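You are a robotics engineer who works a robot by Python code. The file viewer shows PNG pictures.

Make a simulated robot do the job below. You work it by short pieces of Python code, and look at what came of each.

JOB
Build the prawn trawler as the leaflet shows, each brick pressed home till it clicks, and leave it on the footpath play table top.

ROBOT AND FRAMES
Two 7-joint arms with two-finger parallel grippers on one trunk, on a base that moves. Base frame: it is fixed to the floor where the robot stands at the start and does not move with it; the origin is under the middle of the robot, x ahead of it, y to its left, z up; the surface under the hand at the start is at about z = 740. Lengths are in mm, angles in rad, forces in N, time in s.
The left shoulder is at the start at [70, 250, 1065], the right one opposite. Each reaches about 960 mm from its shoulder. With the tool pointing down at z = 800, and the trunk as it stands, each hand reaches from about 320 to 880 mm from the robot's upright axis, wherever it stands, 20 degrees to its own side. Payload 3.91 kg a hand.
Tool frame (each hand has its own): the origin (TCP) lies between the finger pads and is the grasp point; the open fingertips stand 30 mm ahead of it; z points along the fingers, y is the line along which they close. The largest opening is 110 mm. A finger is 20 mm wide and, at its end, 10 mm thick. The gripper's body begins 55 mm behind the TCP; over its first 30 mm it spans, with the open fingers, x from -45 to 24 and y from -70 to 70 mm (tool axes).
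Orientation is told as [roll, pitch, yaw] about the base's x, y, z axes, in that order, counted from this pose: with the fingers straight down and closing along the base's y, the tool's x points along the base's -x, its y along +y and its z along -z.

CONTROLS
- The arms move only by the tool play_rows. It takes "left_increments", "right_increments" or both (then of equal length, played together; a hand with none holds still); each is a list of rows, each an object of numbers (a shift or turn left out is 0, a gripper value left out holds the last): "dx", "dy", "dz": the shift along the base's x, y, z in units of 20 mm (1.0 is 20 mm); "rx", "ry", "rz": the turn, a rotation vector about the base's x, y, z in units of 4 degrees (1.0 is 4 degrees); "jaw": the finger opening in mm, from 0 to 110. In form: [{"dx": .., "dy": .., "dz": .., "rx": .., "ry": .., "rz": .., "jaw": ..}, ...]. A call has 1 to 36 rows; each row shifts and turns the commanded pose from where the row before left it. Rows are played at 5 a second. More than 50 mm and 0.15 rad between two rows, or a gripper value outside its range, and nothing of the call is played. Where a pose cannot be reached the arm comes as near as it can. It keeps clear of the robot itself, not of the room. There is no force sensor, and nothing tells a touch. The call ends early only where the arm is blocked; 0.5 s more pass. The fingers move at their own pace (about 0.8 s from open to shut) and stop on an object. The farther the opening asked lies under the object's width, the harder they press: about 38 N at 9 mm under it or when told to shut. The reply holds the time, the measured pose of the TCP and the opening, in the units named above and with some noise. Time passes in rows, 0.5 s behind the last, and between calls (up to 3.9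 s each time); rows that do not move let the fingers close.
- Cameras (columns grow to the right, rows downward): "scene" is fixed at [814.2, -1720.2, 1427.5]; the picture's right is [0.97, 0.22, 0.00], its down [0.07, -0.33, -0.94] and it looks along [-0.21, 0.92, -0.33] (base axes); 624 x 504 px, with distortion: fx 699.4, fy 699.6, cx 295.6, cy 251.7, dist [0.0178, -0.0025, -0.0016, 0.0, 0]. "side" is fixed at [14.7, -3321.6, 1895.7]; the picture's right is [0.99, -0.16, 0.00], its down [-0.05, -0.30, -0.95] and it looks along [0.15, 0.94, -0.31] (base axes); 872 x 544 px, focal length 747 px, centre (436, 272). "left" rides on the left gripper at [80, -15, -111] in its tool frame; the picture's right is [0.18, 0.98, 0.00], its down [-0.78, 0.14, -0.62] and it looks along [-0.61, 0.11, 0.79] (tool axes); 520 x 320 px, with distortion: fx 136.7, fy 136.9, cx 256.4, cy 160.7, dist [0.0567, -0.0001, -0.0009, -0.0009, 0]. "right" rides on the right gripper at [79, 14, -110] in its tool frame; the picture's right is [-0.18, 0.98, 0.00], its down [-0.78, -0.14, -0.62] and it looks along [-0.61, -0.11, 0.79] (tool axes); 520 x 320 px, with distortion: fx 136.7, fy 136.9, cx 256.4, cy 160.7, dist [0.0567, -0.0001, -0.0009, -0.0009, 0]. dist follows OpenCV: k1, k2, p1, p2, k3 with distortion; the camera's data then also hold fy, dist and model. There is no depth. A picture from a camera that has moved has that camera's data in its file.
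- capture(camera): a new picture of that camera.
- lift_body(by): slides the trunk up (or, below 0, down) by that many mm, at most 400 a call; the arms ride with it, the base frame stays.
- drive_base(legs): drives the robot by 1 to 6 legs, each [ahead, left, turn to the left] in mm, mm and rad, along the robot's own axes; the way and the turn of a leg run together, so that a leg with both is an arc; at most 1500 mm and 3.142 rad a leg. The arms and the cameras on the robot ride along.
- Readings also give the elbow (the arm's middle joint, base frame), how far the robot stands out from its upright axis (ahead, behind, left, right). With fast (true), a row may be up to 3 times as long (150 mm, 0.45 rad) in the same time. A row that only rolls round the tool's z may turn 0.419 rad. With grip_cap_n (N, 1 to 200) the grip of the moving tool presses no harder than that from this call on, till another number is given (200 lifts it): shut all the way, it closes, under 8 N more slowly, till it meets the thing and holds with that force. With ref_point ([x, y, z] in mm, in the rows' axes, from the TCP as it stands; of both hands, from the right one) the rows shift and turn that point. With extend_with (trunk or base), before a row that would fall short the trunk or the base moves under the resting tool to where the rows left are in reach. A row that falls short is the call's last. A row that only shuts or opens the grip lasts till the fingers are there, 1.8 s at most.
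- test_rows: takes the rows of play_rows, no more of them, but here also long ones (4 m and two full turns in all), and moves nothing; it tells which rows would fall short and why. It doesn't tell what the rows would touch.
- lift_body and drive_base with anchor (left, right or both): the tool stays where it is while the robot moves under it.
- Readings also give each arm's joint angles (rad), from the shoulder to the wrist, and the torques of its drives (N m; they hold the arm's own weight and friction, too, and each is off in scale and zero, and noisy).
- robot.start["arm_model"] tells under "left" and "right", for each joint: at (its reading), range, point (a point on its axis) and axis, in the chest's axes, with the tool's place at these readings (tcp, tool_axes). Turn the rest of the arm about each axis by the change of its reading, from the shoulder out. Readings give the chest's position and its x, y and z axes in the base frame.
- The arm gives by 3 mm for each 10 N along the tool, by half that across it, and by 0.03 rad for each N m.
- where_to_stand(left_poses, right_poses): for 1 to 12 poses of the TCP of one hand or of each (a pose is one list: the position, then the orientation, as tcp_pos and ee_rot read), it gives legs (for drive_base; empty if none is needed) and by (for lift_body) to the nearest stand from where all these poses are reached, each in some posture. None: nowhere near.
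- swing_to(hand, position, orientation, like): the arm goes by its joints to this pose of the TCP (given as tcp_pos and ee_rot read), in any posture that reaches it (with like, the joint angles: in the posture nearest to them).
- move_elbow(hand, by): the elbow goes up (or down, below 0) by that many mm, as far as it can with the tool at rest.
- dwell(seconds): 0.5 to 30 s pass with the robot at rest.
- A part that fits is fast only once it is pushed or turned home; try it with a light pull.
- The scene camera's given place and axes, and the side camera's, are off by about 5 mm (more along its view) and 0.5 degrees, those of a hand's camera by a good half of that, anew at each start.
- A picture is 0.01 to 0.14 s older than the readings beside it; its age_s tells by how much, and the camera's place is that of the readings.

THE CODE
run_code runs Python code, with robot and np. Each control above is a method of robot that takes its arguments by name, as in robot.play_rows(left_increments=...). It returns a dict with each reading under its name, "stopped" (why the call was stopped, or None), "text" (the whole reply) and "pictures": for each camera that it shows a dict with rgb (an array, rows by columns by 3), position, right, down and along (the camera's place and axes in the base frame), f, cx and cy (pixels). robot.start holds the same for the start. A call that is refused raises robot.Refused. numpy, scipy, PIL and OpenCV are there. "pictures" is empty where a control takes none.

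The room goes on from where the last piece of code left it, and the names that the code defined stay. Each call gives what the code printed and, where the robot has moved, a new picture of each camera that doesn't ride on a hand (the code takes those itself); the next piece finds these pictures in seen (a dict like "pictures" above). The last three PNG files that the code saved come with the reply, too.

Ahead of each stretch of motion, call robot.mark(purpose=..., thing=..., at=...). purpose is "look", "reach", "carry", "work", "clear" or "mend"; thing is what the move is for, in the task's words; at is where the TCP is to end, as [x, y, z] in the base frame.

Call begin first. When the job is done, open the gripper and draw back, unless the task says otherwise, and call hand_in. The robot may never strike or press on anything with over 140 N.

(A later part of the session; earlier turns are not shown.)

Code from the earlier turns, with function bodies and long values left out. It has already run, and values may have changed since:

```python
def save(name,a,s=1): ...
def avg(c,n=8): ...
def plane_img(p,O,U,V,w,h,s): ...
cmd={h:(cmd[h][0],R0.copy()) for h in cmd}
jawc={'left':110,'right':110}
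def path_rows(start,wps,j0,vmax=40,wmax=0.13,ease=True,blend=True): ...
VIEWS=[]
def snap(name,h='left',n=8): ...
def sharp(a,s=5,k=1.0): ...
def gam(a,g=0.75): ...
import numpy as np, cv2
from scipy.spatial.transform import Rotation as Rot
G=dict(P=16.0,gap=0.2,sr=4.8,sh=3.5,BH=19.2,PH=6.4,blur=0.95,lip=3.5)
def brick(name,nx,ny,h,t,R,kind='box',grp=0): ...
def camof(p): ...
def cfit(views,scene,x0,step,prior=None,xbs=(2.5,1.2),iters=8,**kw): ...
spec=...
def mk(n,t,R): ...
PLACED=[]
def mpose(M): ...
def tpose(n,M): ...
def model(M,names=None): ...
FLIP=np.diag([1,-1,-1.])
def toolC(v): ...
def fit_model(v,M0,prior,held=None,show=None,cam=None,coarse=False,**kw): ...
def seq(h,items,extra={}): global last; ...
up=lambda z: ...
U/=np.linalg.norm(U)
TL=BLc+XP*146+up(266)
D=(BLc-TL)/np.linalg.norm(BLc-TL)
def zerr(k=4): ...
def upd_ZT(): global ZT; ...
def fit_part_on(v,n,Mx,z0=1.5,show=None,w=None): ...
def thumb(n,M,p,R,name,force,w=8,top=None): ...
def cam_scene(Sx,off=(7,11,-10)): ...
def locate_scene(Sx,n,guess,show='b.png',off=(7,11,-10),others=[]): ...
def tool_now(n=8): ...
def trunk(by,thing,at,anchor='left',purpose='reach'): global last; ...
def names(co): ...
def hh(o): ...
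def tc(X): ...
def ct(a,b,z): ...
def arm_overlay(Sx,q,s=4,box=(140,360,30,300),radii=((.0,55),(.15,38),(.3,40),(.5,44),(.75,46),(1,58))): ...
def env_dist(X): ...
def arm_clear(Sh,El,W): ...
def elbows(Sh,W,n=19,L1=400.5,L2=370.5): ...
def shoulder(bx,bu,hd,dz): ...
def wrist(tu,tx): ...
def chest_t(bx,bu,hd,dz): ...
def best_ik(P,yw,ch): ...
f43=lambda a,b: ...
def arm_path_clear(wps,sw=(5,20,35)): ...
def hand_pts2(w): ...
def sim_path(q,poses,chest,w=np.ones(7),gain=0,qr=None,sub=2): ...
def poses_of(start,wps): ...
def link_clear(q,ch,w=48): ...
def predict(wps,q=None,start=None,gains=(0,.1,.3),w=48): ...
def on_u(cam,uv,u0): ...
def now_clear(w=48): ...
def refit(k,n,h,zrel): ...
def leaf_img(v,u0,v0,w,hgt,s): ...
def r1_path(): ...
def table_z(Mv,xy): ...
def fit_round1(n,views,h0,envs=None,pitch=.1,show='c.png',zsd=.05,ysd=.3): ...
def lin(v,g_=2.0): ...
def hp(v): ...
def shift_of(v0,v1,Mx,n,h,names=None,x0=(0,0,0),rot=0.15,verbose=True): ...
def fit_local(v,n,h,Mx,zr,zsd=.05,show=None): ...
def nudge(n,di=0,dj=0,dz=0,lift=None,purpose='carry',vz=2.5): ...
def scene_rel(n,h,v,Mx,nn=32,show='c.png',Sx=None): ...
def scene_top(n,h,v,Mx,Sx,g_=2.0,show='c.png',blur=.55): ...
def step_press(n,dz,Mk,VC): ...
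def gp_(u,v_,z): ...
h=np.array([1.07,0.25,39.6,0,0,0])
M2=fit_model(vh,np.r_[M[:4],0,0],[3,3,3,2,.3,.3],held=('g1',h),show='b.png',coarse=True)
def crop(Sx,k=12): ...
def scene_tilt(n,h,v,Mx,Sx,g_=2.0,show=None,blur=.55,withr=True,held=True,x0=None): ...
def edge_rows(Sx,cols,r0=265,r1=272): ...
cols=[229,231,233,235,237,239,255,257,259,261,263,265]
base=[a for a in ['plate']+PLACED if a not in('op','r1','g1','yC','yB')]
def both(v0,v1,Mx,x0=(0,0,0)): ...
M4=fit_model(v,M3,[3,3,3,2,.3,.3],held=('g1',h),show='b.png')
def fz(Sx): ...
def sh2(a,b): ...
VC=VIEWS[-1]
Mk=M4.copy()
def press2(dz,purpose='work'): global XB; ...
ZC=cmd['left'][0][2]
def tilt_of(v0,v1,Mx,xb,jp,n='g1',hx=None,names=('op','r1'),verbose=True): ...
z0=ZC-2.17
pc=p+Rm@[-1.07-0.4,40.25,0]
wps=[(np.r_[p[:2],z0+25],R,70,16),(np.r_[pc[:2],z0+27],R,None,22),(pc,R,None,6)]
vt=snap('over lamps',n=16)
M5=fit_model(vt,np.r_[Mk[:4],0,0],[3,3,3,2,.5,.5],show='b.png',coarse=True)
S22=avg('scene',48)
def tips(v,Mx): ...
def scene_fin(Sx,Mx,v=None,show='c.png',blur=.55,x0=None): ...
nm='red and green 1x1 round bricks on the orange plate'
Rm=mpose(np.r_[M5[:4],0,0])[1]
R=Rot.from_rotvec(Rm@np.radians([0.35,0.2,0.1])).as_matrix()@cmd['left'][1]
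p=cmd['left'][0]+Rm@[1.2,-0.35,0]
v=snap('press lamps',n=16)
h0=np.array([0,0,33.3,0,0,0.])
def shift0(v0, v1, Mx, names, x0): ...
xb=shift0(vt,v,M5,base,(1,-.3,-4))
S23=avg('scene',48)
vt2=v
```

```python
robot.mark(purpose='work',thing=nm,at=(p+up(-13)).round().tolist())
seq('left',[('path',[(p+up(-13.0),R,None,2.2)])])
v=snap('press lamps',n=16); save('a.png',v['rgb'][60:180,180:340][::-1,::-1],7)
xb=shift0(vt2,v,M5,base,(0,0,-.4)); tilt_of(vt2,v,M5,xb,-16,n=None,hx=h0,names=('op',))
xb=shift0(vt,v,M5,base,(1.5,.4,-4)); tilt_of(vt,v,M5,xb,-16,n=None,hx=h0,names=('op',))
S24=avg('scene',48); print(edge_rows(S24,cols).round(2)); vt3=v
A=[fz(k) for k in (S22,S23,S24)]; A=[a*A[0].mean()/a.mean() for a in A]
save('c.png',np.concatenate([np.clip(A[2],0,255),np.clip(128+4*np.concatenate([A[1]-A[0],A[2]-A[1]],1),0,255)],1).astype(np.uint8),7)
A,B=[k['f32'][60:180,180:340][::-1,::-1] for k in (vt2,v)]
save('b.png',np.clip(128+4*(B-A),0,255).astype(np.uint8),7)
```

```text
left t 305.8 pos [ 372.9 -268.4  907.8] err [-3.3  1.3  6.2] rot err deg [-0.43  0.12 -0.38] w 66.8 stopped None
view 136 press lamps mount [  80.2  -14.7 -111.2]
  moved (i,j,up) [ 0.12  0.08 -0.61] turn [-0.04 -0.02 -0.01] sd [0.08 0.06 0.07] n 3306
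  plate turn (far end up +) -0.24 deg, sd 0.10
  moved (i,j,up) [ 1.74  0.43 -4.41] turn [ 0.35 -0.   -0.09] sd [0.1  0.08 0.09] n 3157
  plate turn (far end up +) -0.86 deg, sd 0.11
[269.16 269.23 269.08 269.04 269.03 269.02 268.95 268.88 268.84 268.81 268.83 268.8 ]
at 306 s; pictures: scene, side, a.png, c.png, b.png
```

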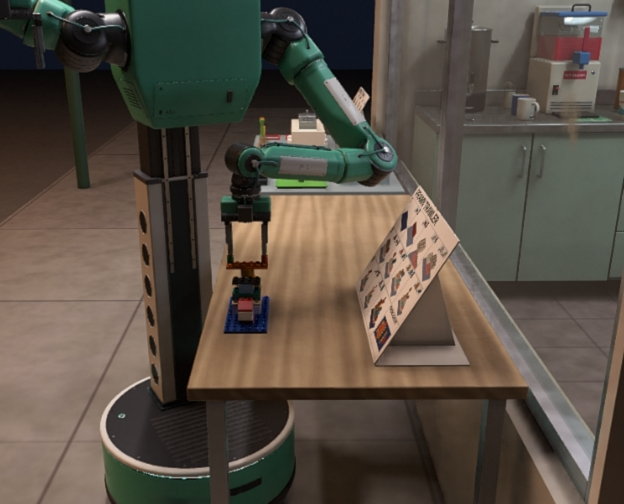

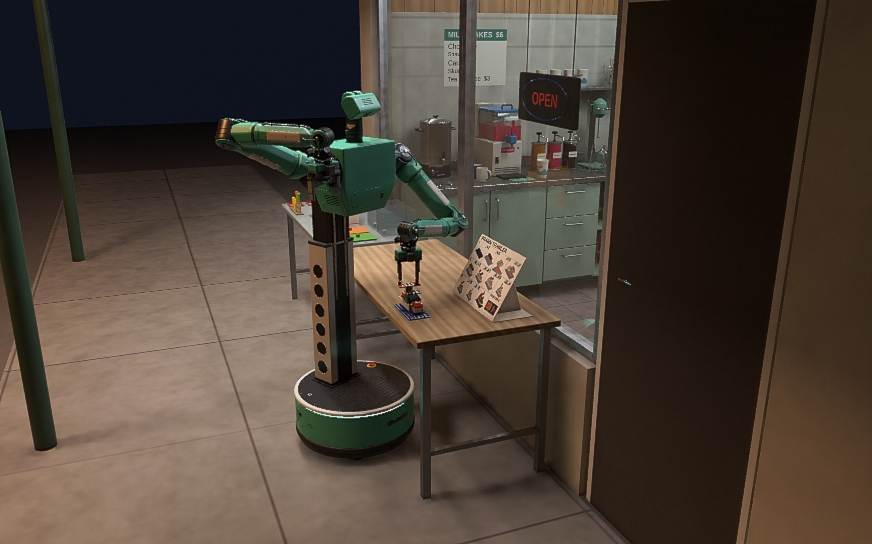

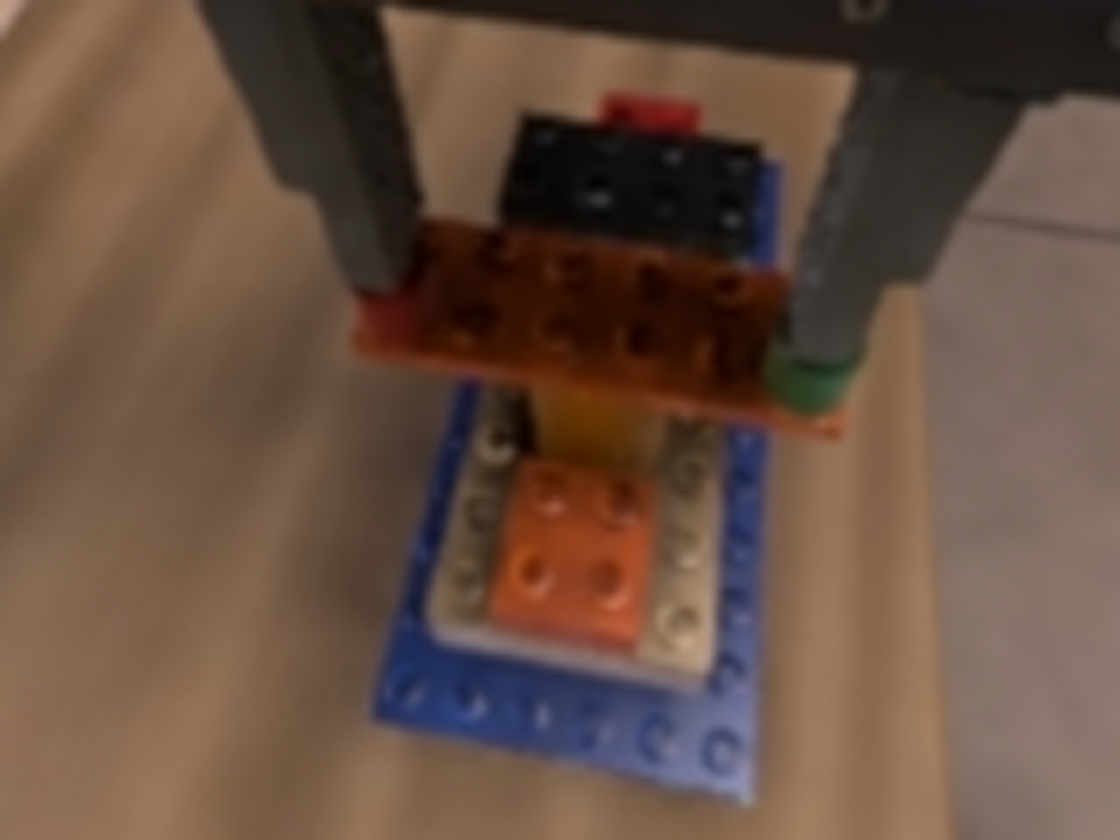

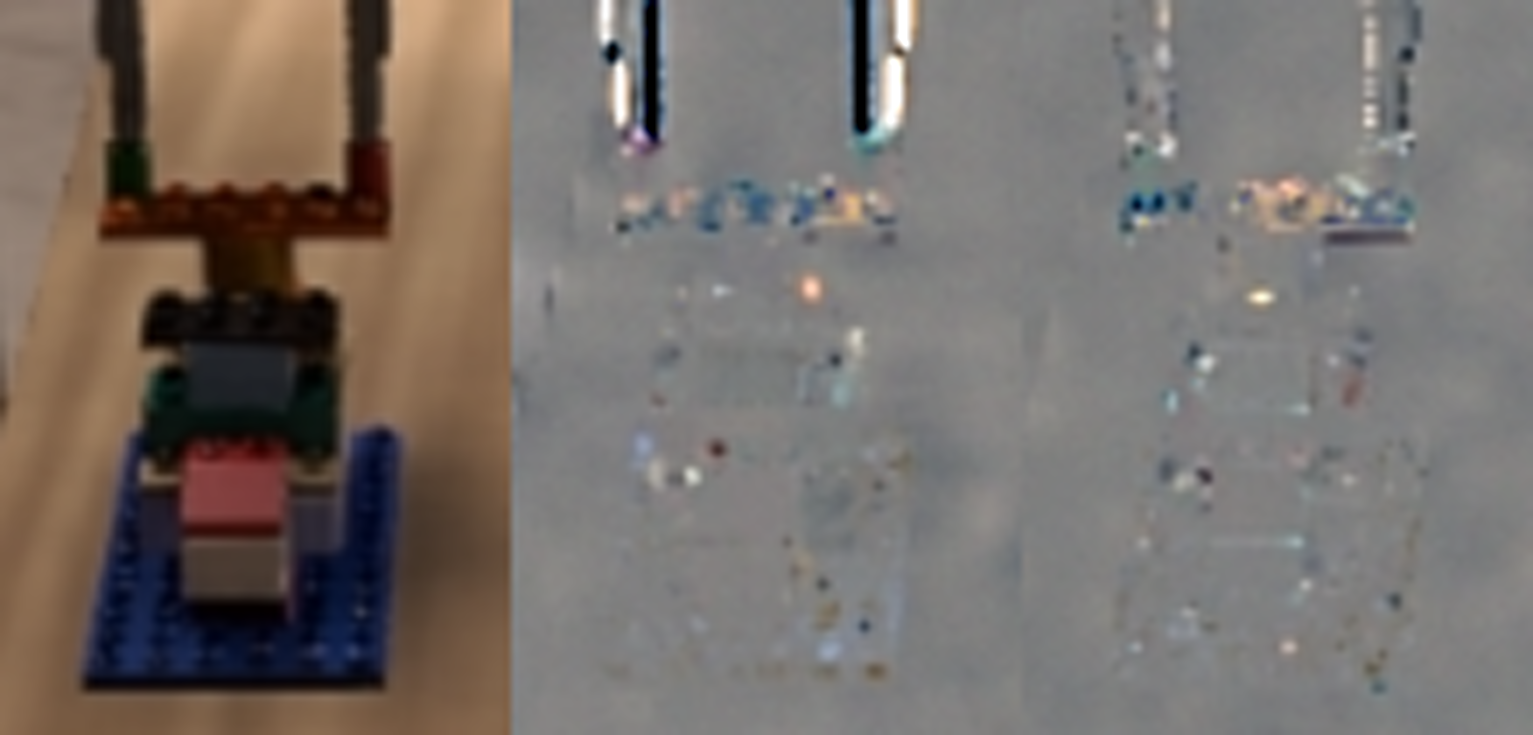

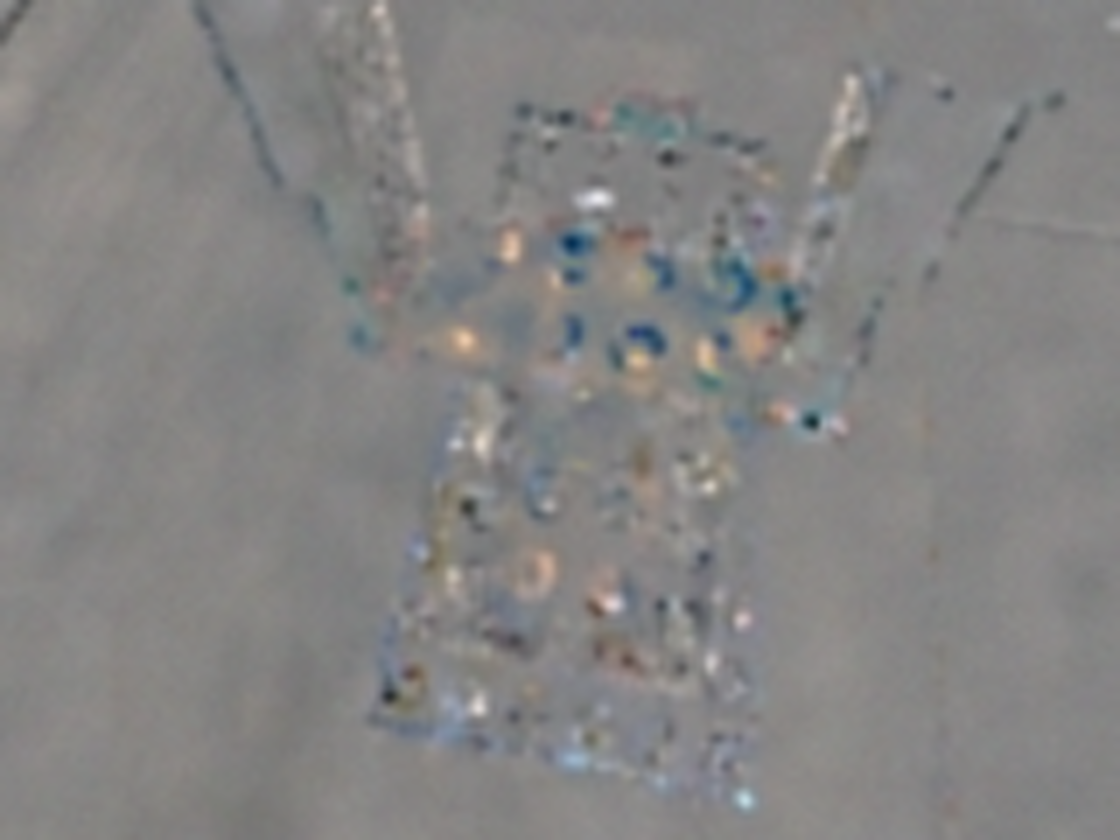

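```python
robot.mark(purpose='work',thing=nm,at=(p+up(-17.5)).round().tolist())
seq('left',[('path',[(p+up(-17.5),R,None,2.2)])])
v=snap('press lamps',n=16); save('a.png',v['rgb'][60:180,180:340][::-1,::-1],7)
xb=shift0(vt3,v,M5,base,(0,0,-.1)); tilt_of(vt3,v,M5,xb,-16,n=None,hx=h0,names=('op',))
S25=avg('scene',48); print(edge_rows(S25,cols).round(2)); vt4=v
A=[fz(k) for k in (S24,S25)]; A=[a*A[0].mean()/a.mean() for a in A]
save('c.png',np.concatenate([np.clip(A[1],0,255),np.clip(128+4*(A[1]-A[0]),0,255)],1).astype(np.uint8),7)
A,B=[k['f32'][60:180,180:340][::-1,::-1] for k in (vt3,v)]
save('b.png',np.clip(128+4*(B-A),0,255).astype(np.uint8),7)
```

```text
left t 306.8 pos [ 372.9 -268.3  907.6] err [-3.3  1.4 10.5] rot err deg [-0.43  0.12 -0.49] w 67.0 stopped None
view 137 press lamps mount [  80.2  -14.7 -111.1]
  moved (i,j,up) [ 0.05  0.01 -0.27] turn [-0.04 -0.01 -0.11] sd [0.08 0.06 0.07] n 3485
  plate turn (far end up +) -0.15 deg, sd 0.10
[269.08 269.12 269.09 269.05 269.04 269.05 269.06 268.9  268.81 268.77 268.81 268.79]
at 307 s; pictures: scene, side, a.png, c.png, b.png
```

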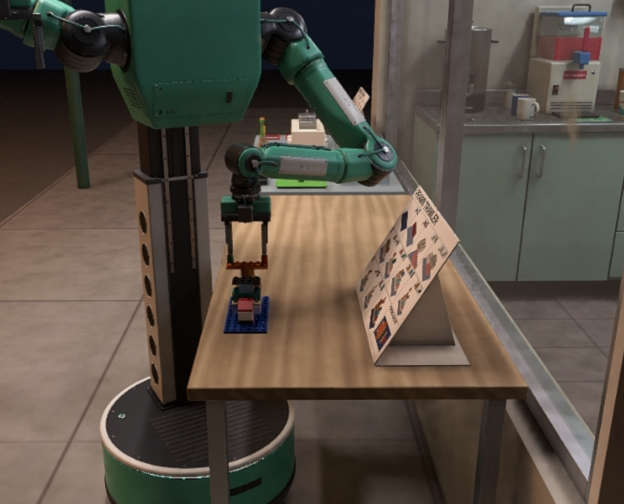

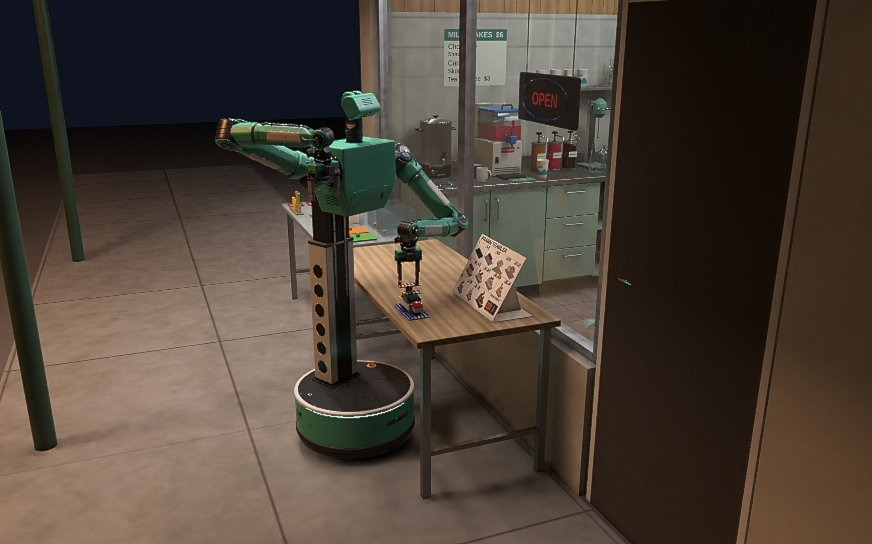

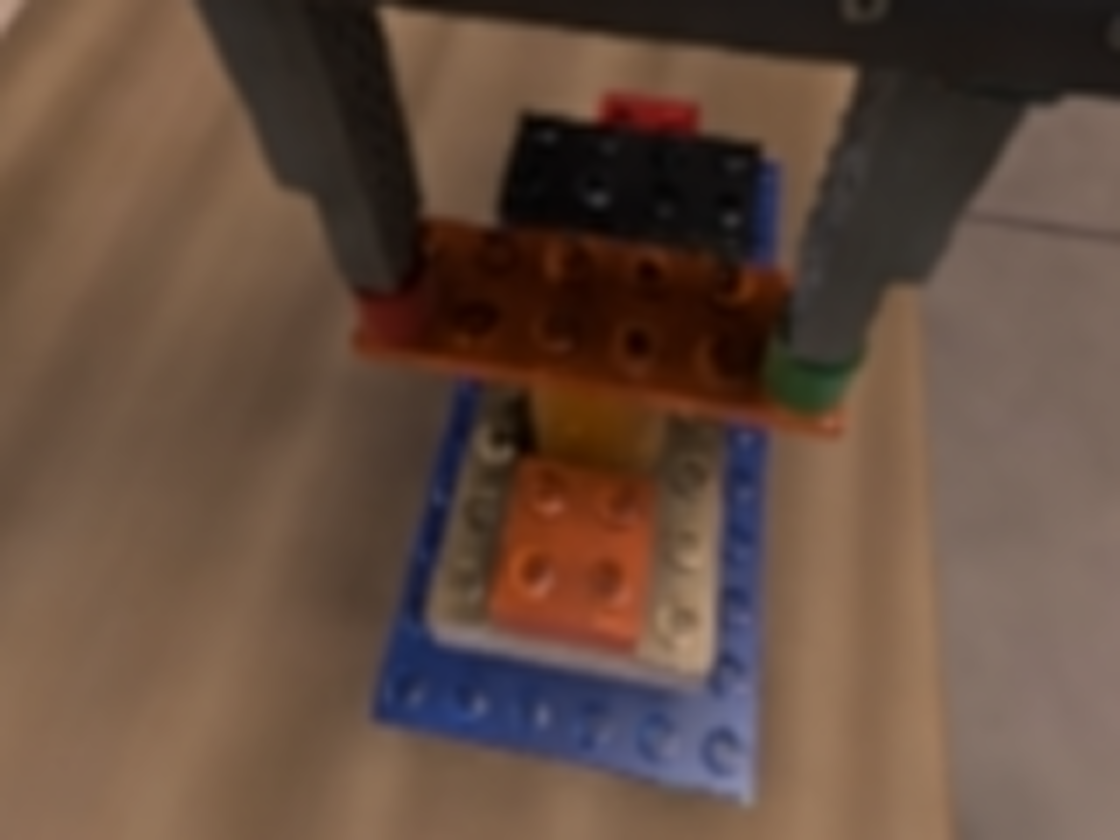

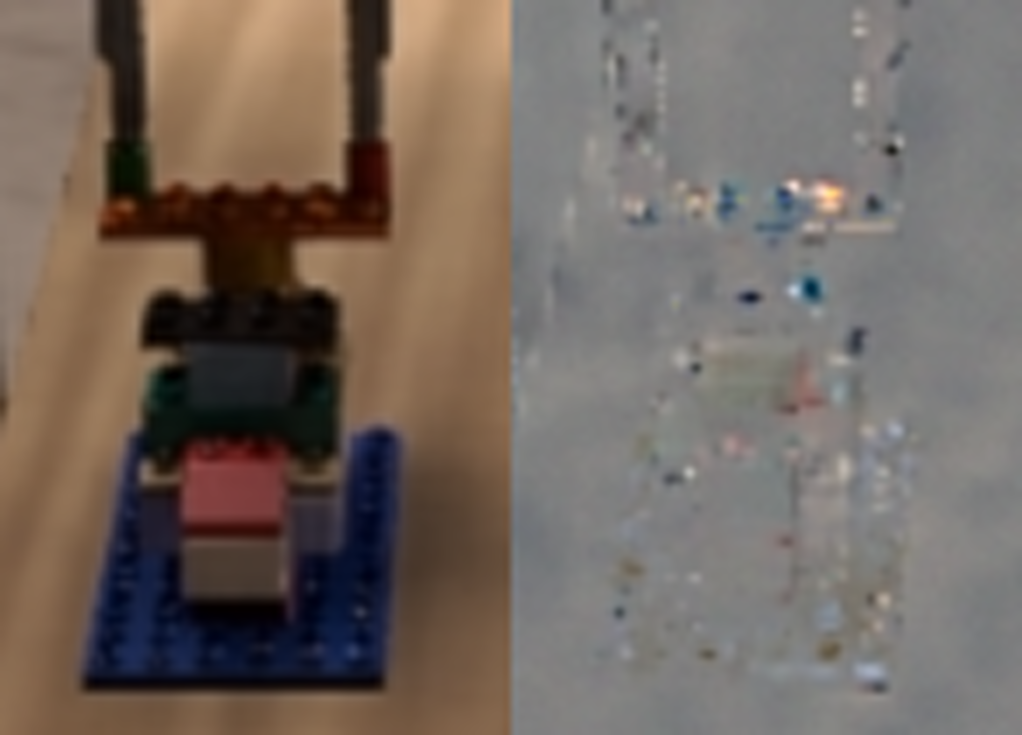

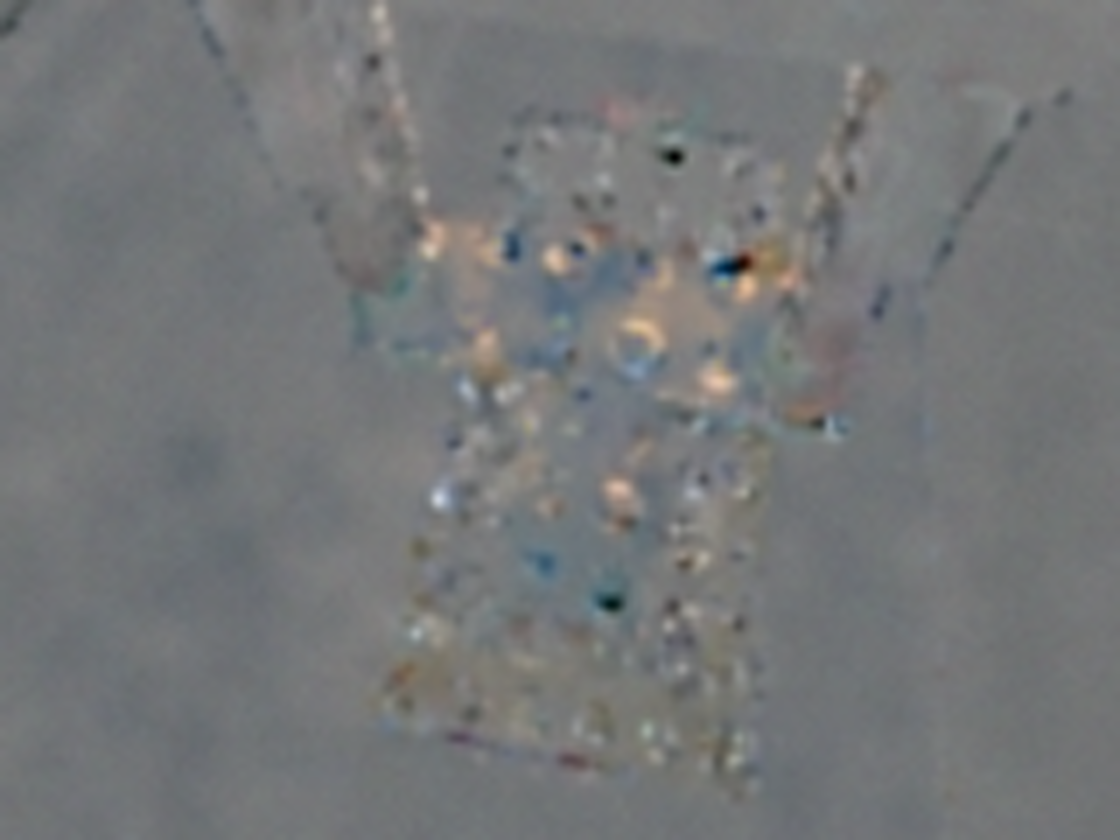

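```python
pe=cmd['left'][0]; print(tc(pe))
for tgt in (ct(-250,90,1010),ct(-220,40,1010),ct(-262,60,1000)):
    wps=[(p+up(-3),R,None,3.5),(p+up(20),R,None,14),(tgt,R,100,35)]
    predict(wps,w=100); rows,poses,j=path_rows(cmd['left'],wps,jawc['left']); print(len(rows),robot.test_rows(left_increments=rows)['text'])
```

```text
[[-264.  138.  897.]]
gain 0 min hand/fore/elbow/upper [237. 153.  60.  65.] rows [0 0 9 9] of 10 end [278. 163.  60.  65.] elbow [  57.  -64. 1066.] q [ 0.72  0.42 -1.29  2.33  0.9  -1.98  1.16] margin 0.03
gain 0.1 min hand/fore/elbow/upper [237. 152.  58.  63.] rows [0 0 3 3] of 10 end [278. 171.  81.  86.] elbow [  97.  -19. 1144.] q [ 1.    0.46 -1.55  2.33  1.04 -1.75  1.32] margin 0.19
gain 0.3 min hand/fore/elbow/upper [237. 151.  58.  63.] rows [0 0 0 0] of 10 end [278. 175.  77.  82.] elbow [ 105.   -1. 1177.] q [ 1.11  0.45 -1.65  2.33  1.08 -1.66  1.37] margin 0.19
10 every row is in reach
gain 0 min hand/fore/elbow/upper [237. 146.  64.  69.] rows [0 9 7 7] of 11 end [252. 146.  79.  84.] elbow [  91. -114. 1075.] q [ 0.68  0.57 -1.3   2.46  0.88 -1.95  1.16] margin 0.05
gain 0.1 min hand/fore/elbow/upper [237. 152.  58.  63.] rows [0 8 3 3] of 11 end [252. 155.  97. 102.] elbow [ 129.  -65. 1153.] q [ 0.99  0.6  -1.59  2.46  1.   -1.73  1.33] margin 0.05
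gain 0.3 min hand/fore/elbow/upper [237. 151.  58.  63.] rows [0 0 0 0] of 11 end [252. 164.  95. 100.] elbow [ 136.  -49. 1180.] q [ 1.09  0.59 -1.68  2.46  1.02 -1.65  1.37] margin 0.05
11 every row is in reach
gain 0 min hand/fore/elbow/upper [237. 153.  65.  70.] rows [0 0 7 7] of 10 end [284. 166.  66.  71.] elbow [  52.  -78. 1054.] q [ 0.68  0.42 -1.35  2.38  0.84 -1.98  1.2 ] margin 0.02
gain 0.1 min hand/fore/elbow/upper [237. 152.  58.  63.] rows [0 0 3 3] of 10 end [284. 170.  73.  78.] elbow [  91.  -25. 1130.] q [ 0.96  0.45 -1.6   2.38  0.98 -1.76  1.38] margin 0.13
gain 0.3 min hand/fore/elbow/upper [237. 151.  58.  63.] rows [0 0 0 0] of 10 end [284. 178.  77.  82.] elbow [  99.   -4. 1163.] q [ 1.07  0.44 -1.7   2.38  1.02 -1.67  1.44] margin 0.13
10 every row is in reach
at 307 s; pictures: scene, side
```

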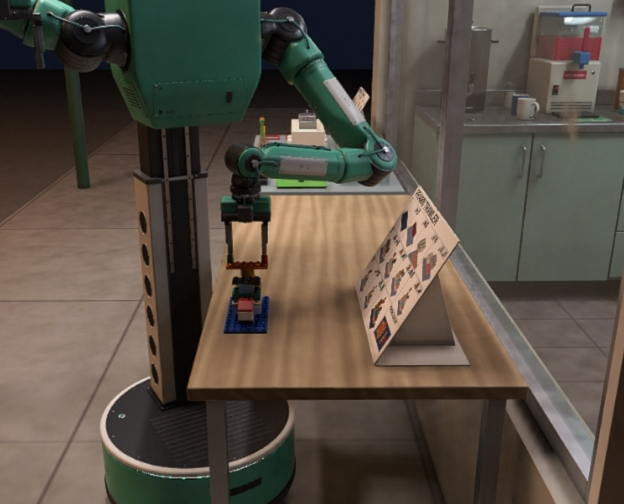

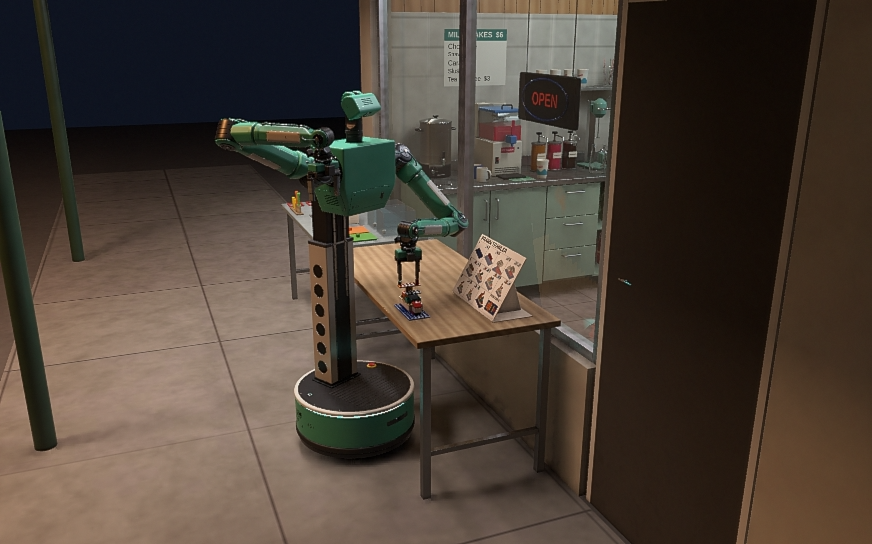

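```python
robot.mark(purpose='clear',thing='prawn trawler',at=(p+up(14)).round().tolist())
seq('left',[('path',[(p+up(-2.5),R,None,3.5),(p+up(14),R,None,10)])])
v=snap('off lamps',n=16); vo=v; save('a.png',v['rgb'][60:180,180:340][::-1,::-1],7)
M6=fit_model(v,M5,[3,3,3,2,.5,.5],show='b.png'); tips(v,M6)
S26=avg('scene',48); print(edge_rows(S26,cols).round(2))
for bl in (.5,.6): xf=scene_fin(S26,M6,None,show=None,blur=bl)
A=[fz(k) for k in (S25,S26)]; A=[a*A[0].mean()/a.mean() for a in A]
save('c.png',np.concatenate([np.clip(A[1],0,255),np.clip(128+4*(A[1]-A[0]),0,255)],1).astype(np.uint8),9)
```

```text
left t 308.6 pos [ 373.2 -268.9  926.5] err [-3.   0.8 -2.1] rot err deg [-0.31  0.14 -0.32] w 66.2 stopped None
view 138 off lamps mount [  81.   -14.4 -112.5]
model [ 385.26 -306.96  736.44  -76.71    0.5     0.01] sd [0.08 0.08 0.13 0.05 0.05 0.06] 3.4
g1 [ 0.08  1.66 18.27]
r1 [ 0.3  -1.14 18.61]
tool against the model, deg [ 0.25 -0.29 -0.16]
[269.09 269.11 269.05 268.91 268.92 268.9  268.94 268.88 268.84 268.82 268.84 268.8 ]
scene: offset [ 9.64 10.87] (tilt, g1 up, r1 up, fingers j, left tip, right tip) [ 0.02 -0.3  -0.52  0.    0.    0.  ] sd [0.06 0.04 0.09 0.29 0.2  3.   3.   3.  ] 6.6
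scene: offset [ 9.67 10.84] (tilt, g1 up, r1 up, fingers j, left tip, right tip) [ 0.07 -0.39 -0.71  0.    0.    0.  ] sd [0.08 0.06 0.12 0.35 0.3  3.   3.   3.  ] 6.7
at 309 s; pictures: scene, side, a.png, b.png, c.png
```

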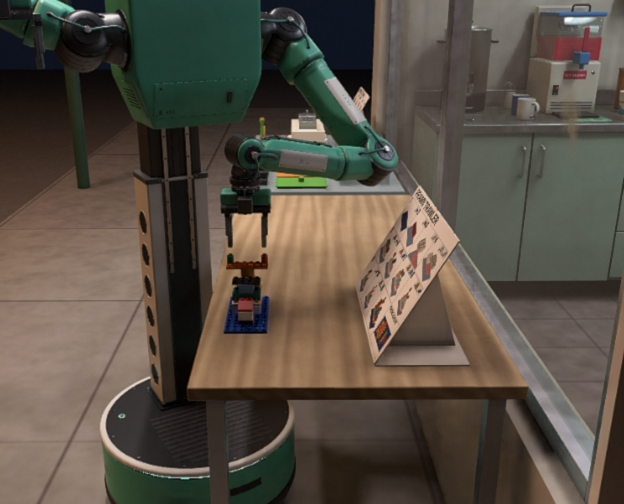

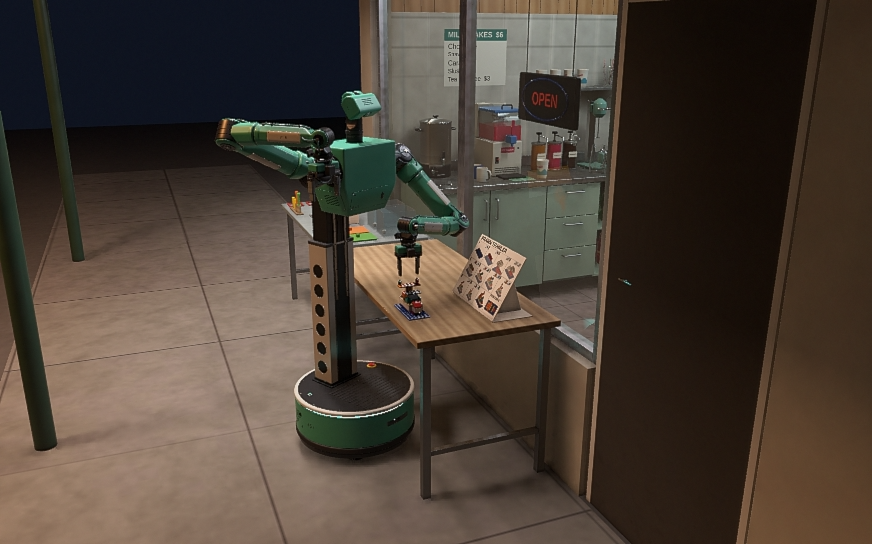

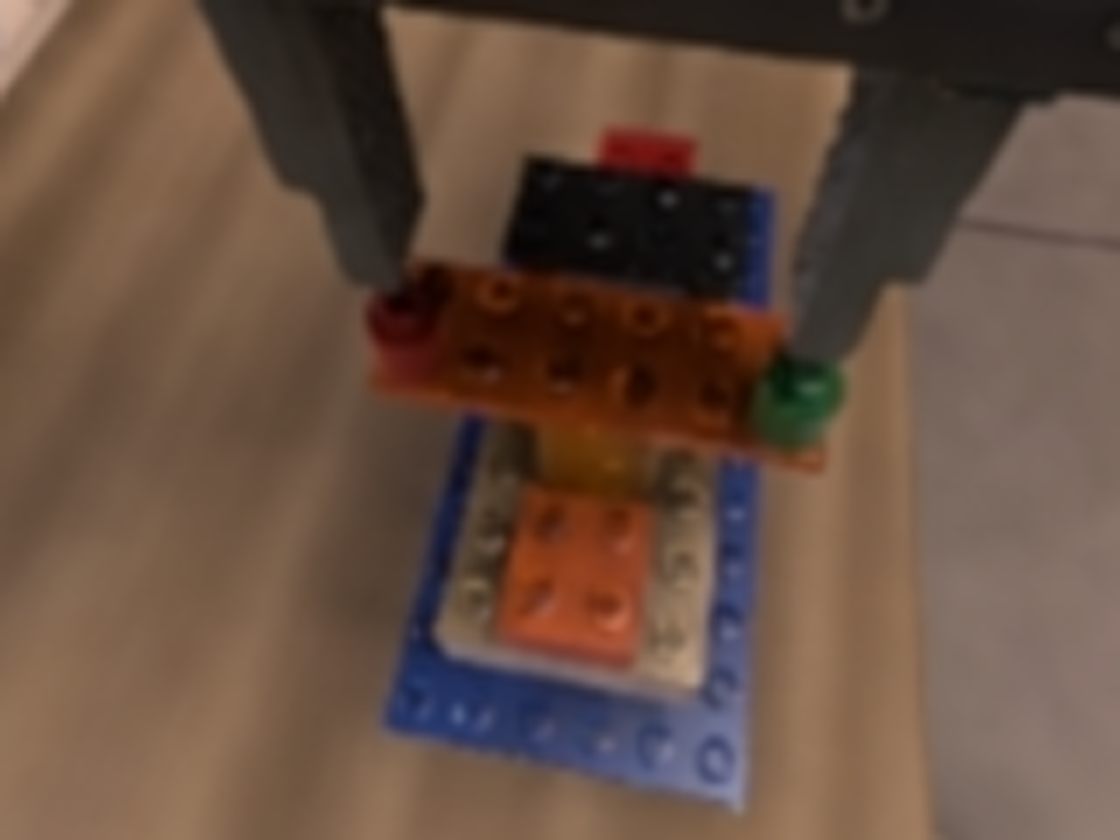

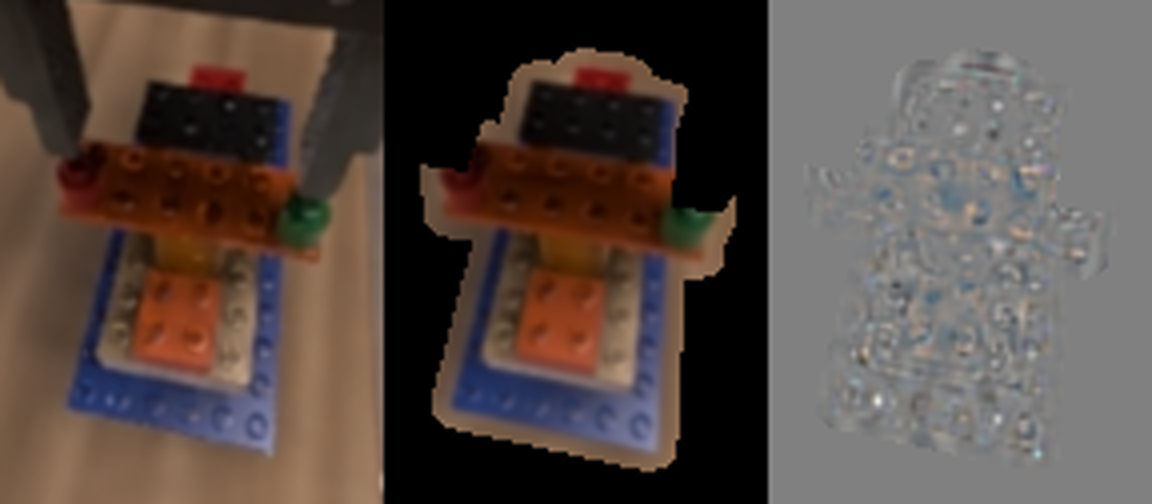

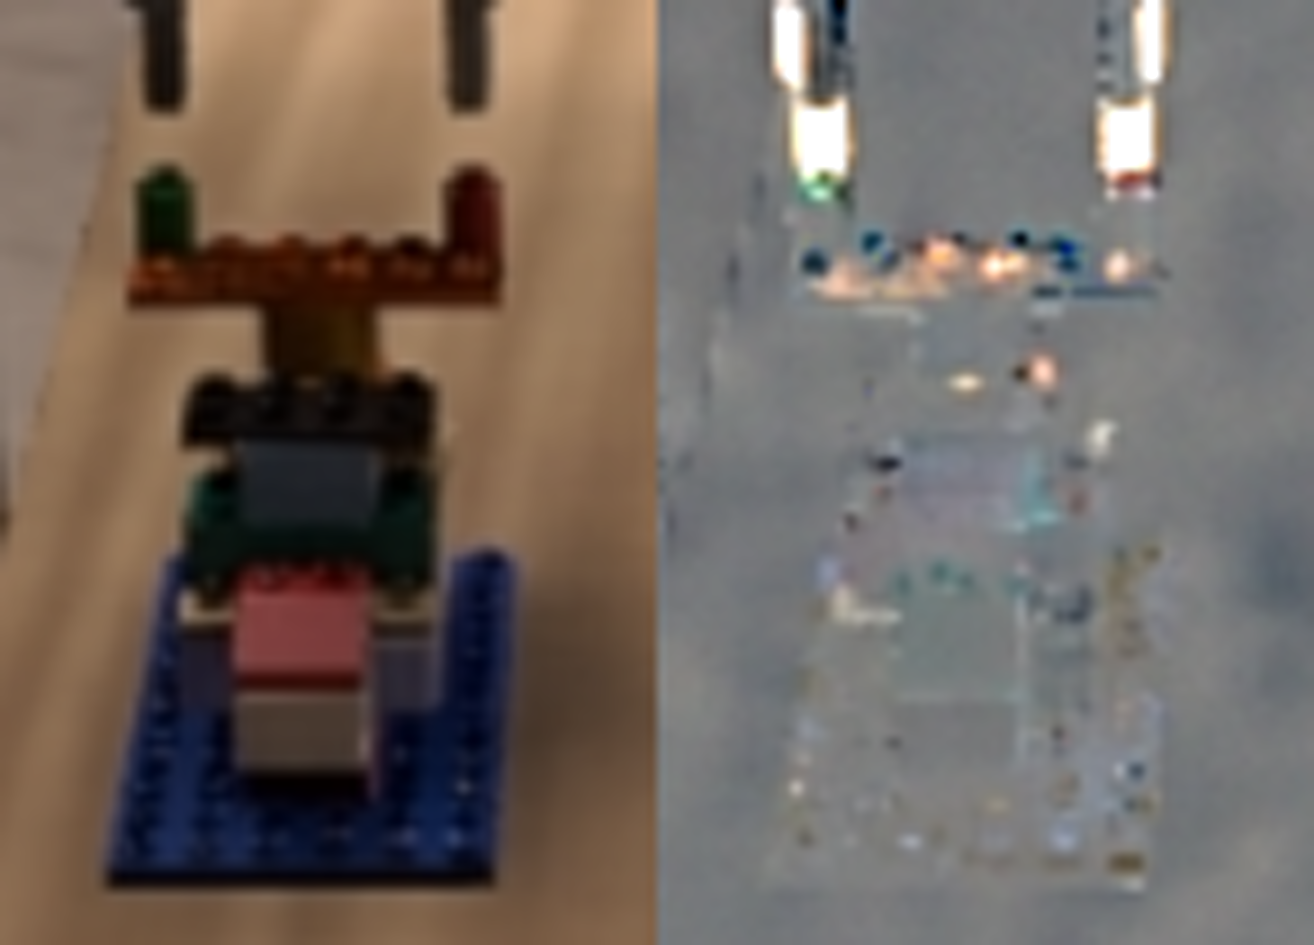

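```python
print([(i,k.get('name')) for i,k in enumerate(VIEWS)][:40])
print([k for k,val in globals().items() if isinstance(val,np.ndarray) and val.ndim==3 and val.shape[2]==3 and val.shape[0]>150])
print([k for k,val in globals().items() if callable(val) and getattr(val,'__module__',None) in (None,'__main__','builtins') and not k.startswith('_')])
print(spec)
import os; print([f for f in os.listdir('.') if f.endswith('.png')])
```

```text
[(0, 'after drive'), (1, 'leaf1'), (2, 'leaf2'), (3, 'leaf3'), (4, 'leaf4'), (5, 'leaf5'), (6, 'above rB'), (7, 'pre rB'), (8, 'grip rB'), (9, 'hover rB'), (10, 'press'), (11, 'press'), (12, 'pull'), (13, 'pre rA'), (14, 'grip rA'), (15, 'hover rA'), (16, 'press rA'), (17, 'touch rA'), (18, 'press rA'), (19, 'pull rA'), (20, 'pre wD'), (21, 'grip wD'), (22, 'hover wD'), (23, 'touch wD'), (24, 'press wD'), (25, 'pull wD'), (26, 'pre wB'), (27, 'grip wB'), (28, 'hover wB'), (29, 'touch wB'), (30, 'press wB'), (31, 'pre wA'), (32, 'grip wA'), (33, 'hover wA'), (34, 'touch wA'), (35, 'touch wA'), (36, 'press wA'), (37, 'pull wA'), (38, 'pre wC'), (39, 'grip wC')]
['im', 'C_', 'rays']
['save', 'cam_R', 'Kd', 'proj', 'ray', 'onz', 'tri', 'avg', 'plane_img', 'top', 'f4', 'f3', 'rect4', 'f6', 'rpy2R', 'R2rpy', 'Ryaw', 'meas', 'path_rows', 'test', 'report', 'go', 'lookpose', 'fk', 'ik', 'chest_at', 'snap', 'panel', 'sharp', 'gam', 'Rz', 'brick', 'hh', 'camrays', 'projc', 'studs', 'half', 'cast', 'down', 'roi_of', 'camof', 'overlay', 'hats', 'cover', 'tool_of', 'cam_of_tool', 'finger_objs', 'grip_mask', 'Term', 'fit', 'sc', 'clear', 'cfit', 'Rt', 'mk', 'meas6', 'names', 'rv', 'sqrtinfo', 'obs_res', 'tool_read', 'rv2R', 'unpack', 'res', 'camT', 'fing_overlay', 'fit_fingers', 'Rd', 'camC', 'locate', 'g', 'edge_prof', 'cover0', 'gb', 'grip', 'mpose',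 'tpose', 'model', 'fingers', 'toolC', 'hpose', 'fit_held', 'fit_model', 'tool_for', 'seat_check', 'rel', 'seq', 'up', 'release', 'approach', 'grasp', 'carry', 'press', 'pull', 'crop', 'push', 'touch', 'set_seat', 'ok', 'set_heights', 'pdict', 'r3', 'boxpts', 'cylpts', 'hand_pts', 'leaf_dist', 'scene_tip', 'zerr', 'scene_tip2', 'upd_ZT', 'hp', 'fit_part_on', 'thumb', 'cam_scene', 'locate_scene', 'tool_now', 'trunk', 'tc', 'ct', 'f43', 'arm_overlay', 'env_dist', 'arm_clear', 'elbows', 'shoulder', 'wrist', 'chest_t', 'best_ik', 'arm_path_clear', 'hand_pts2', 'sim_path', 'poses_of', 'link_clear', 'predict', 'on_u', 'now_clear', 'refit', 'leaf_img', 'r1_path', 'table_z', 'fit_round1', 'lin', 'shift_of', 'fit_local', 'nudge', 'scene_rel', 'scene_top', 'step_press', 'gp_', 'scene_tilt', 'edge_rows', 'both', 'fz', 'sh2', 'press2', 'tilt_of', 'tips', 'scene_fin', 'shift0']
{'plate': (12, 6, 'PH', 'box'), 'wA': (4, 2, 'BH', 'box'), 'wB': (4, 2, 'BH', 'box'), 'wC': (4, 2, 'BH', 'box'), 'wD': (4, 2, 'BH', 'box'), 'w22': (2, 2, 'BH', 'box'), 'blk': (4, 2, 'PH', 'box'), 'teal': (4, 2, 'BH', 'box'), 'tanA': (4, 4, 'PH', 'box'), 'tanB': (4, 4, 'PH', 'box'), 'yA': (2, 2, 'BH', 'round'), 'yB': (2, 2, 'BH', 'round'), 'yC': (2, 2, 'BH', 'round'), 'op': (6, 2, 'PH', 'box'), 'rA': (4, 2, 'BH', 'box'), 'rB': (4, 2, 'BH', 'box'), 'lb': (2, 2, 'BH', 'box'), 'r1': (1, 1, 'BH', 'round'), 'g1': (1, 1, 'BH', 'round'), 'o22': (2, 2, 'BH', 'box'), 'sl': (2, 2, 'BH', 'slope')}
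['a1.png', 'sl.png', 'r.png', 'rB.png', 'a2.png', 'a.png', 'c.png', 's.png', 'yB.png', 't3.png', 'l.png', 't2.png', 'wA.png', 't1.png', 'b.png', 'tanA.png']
at 309 s; pictures: none, as the robot has not moved
```

```python
A=np.concatenate([np.concatenate([VIEWS[i]['rgb'][::-1,::-1] for i in r],1) for r in ((0,1,2),(3,4,5))],0); save('a.png',A,1)
```

```text
at 309 s; pictures: a.png
```

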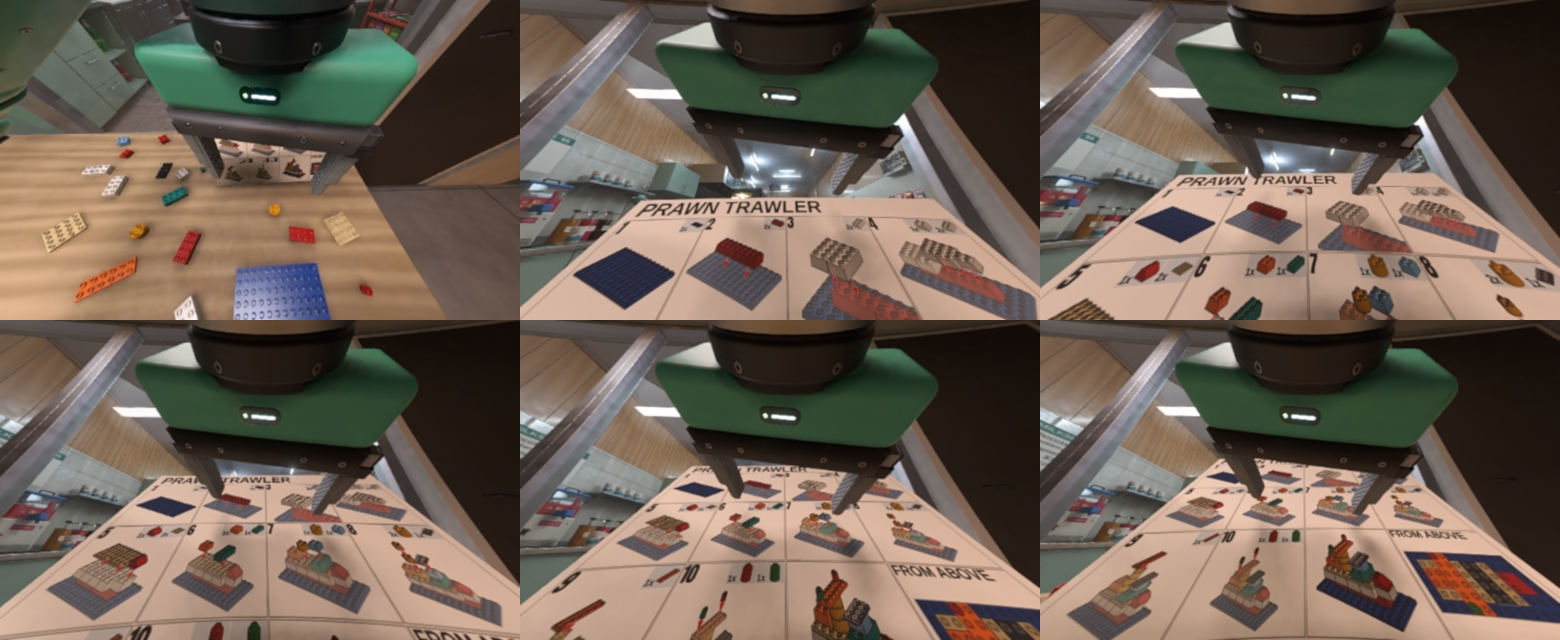

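```python
def big(v,x0,x1,y0,y1,k): 
    a=v['rgb'][::-1,::-1][y0:y1,x0:x1]; return gam(sharp(cv2.resize(np.ascontiguousarray(a),None,fx=k,fy=k,interpolation=cv2.INTER_CUBIC),6,.8))
save('a.png',big(VIEWS[5],150,520,200,320,4),1)
save('b.png',big(VIEWS[4],130,520,235,320,4),1)
ims=[]
for vi,(u0,v0,w_,h_) in ((5,(280,185,140,110)),(4,(280,185,140,110))):
    ims.append(gam(sharp(plane_img(VIEWS[vi],TL+U*u0+D*v0,U,D,w_,h_,6),6,.8)))
save('c.png',np.concatenate(ims,1),1)
```

```text
at 309 s; pictures: a.png, b.png, c.png
```

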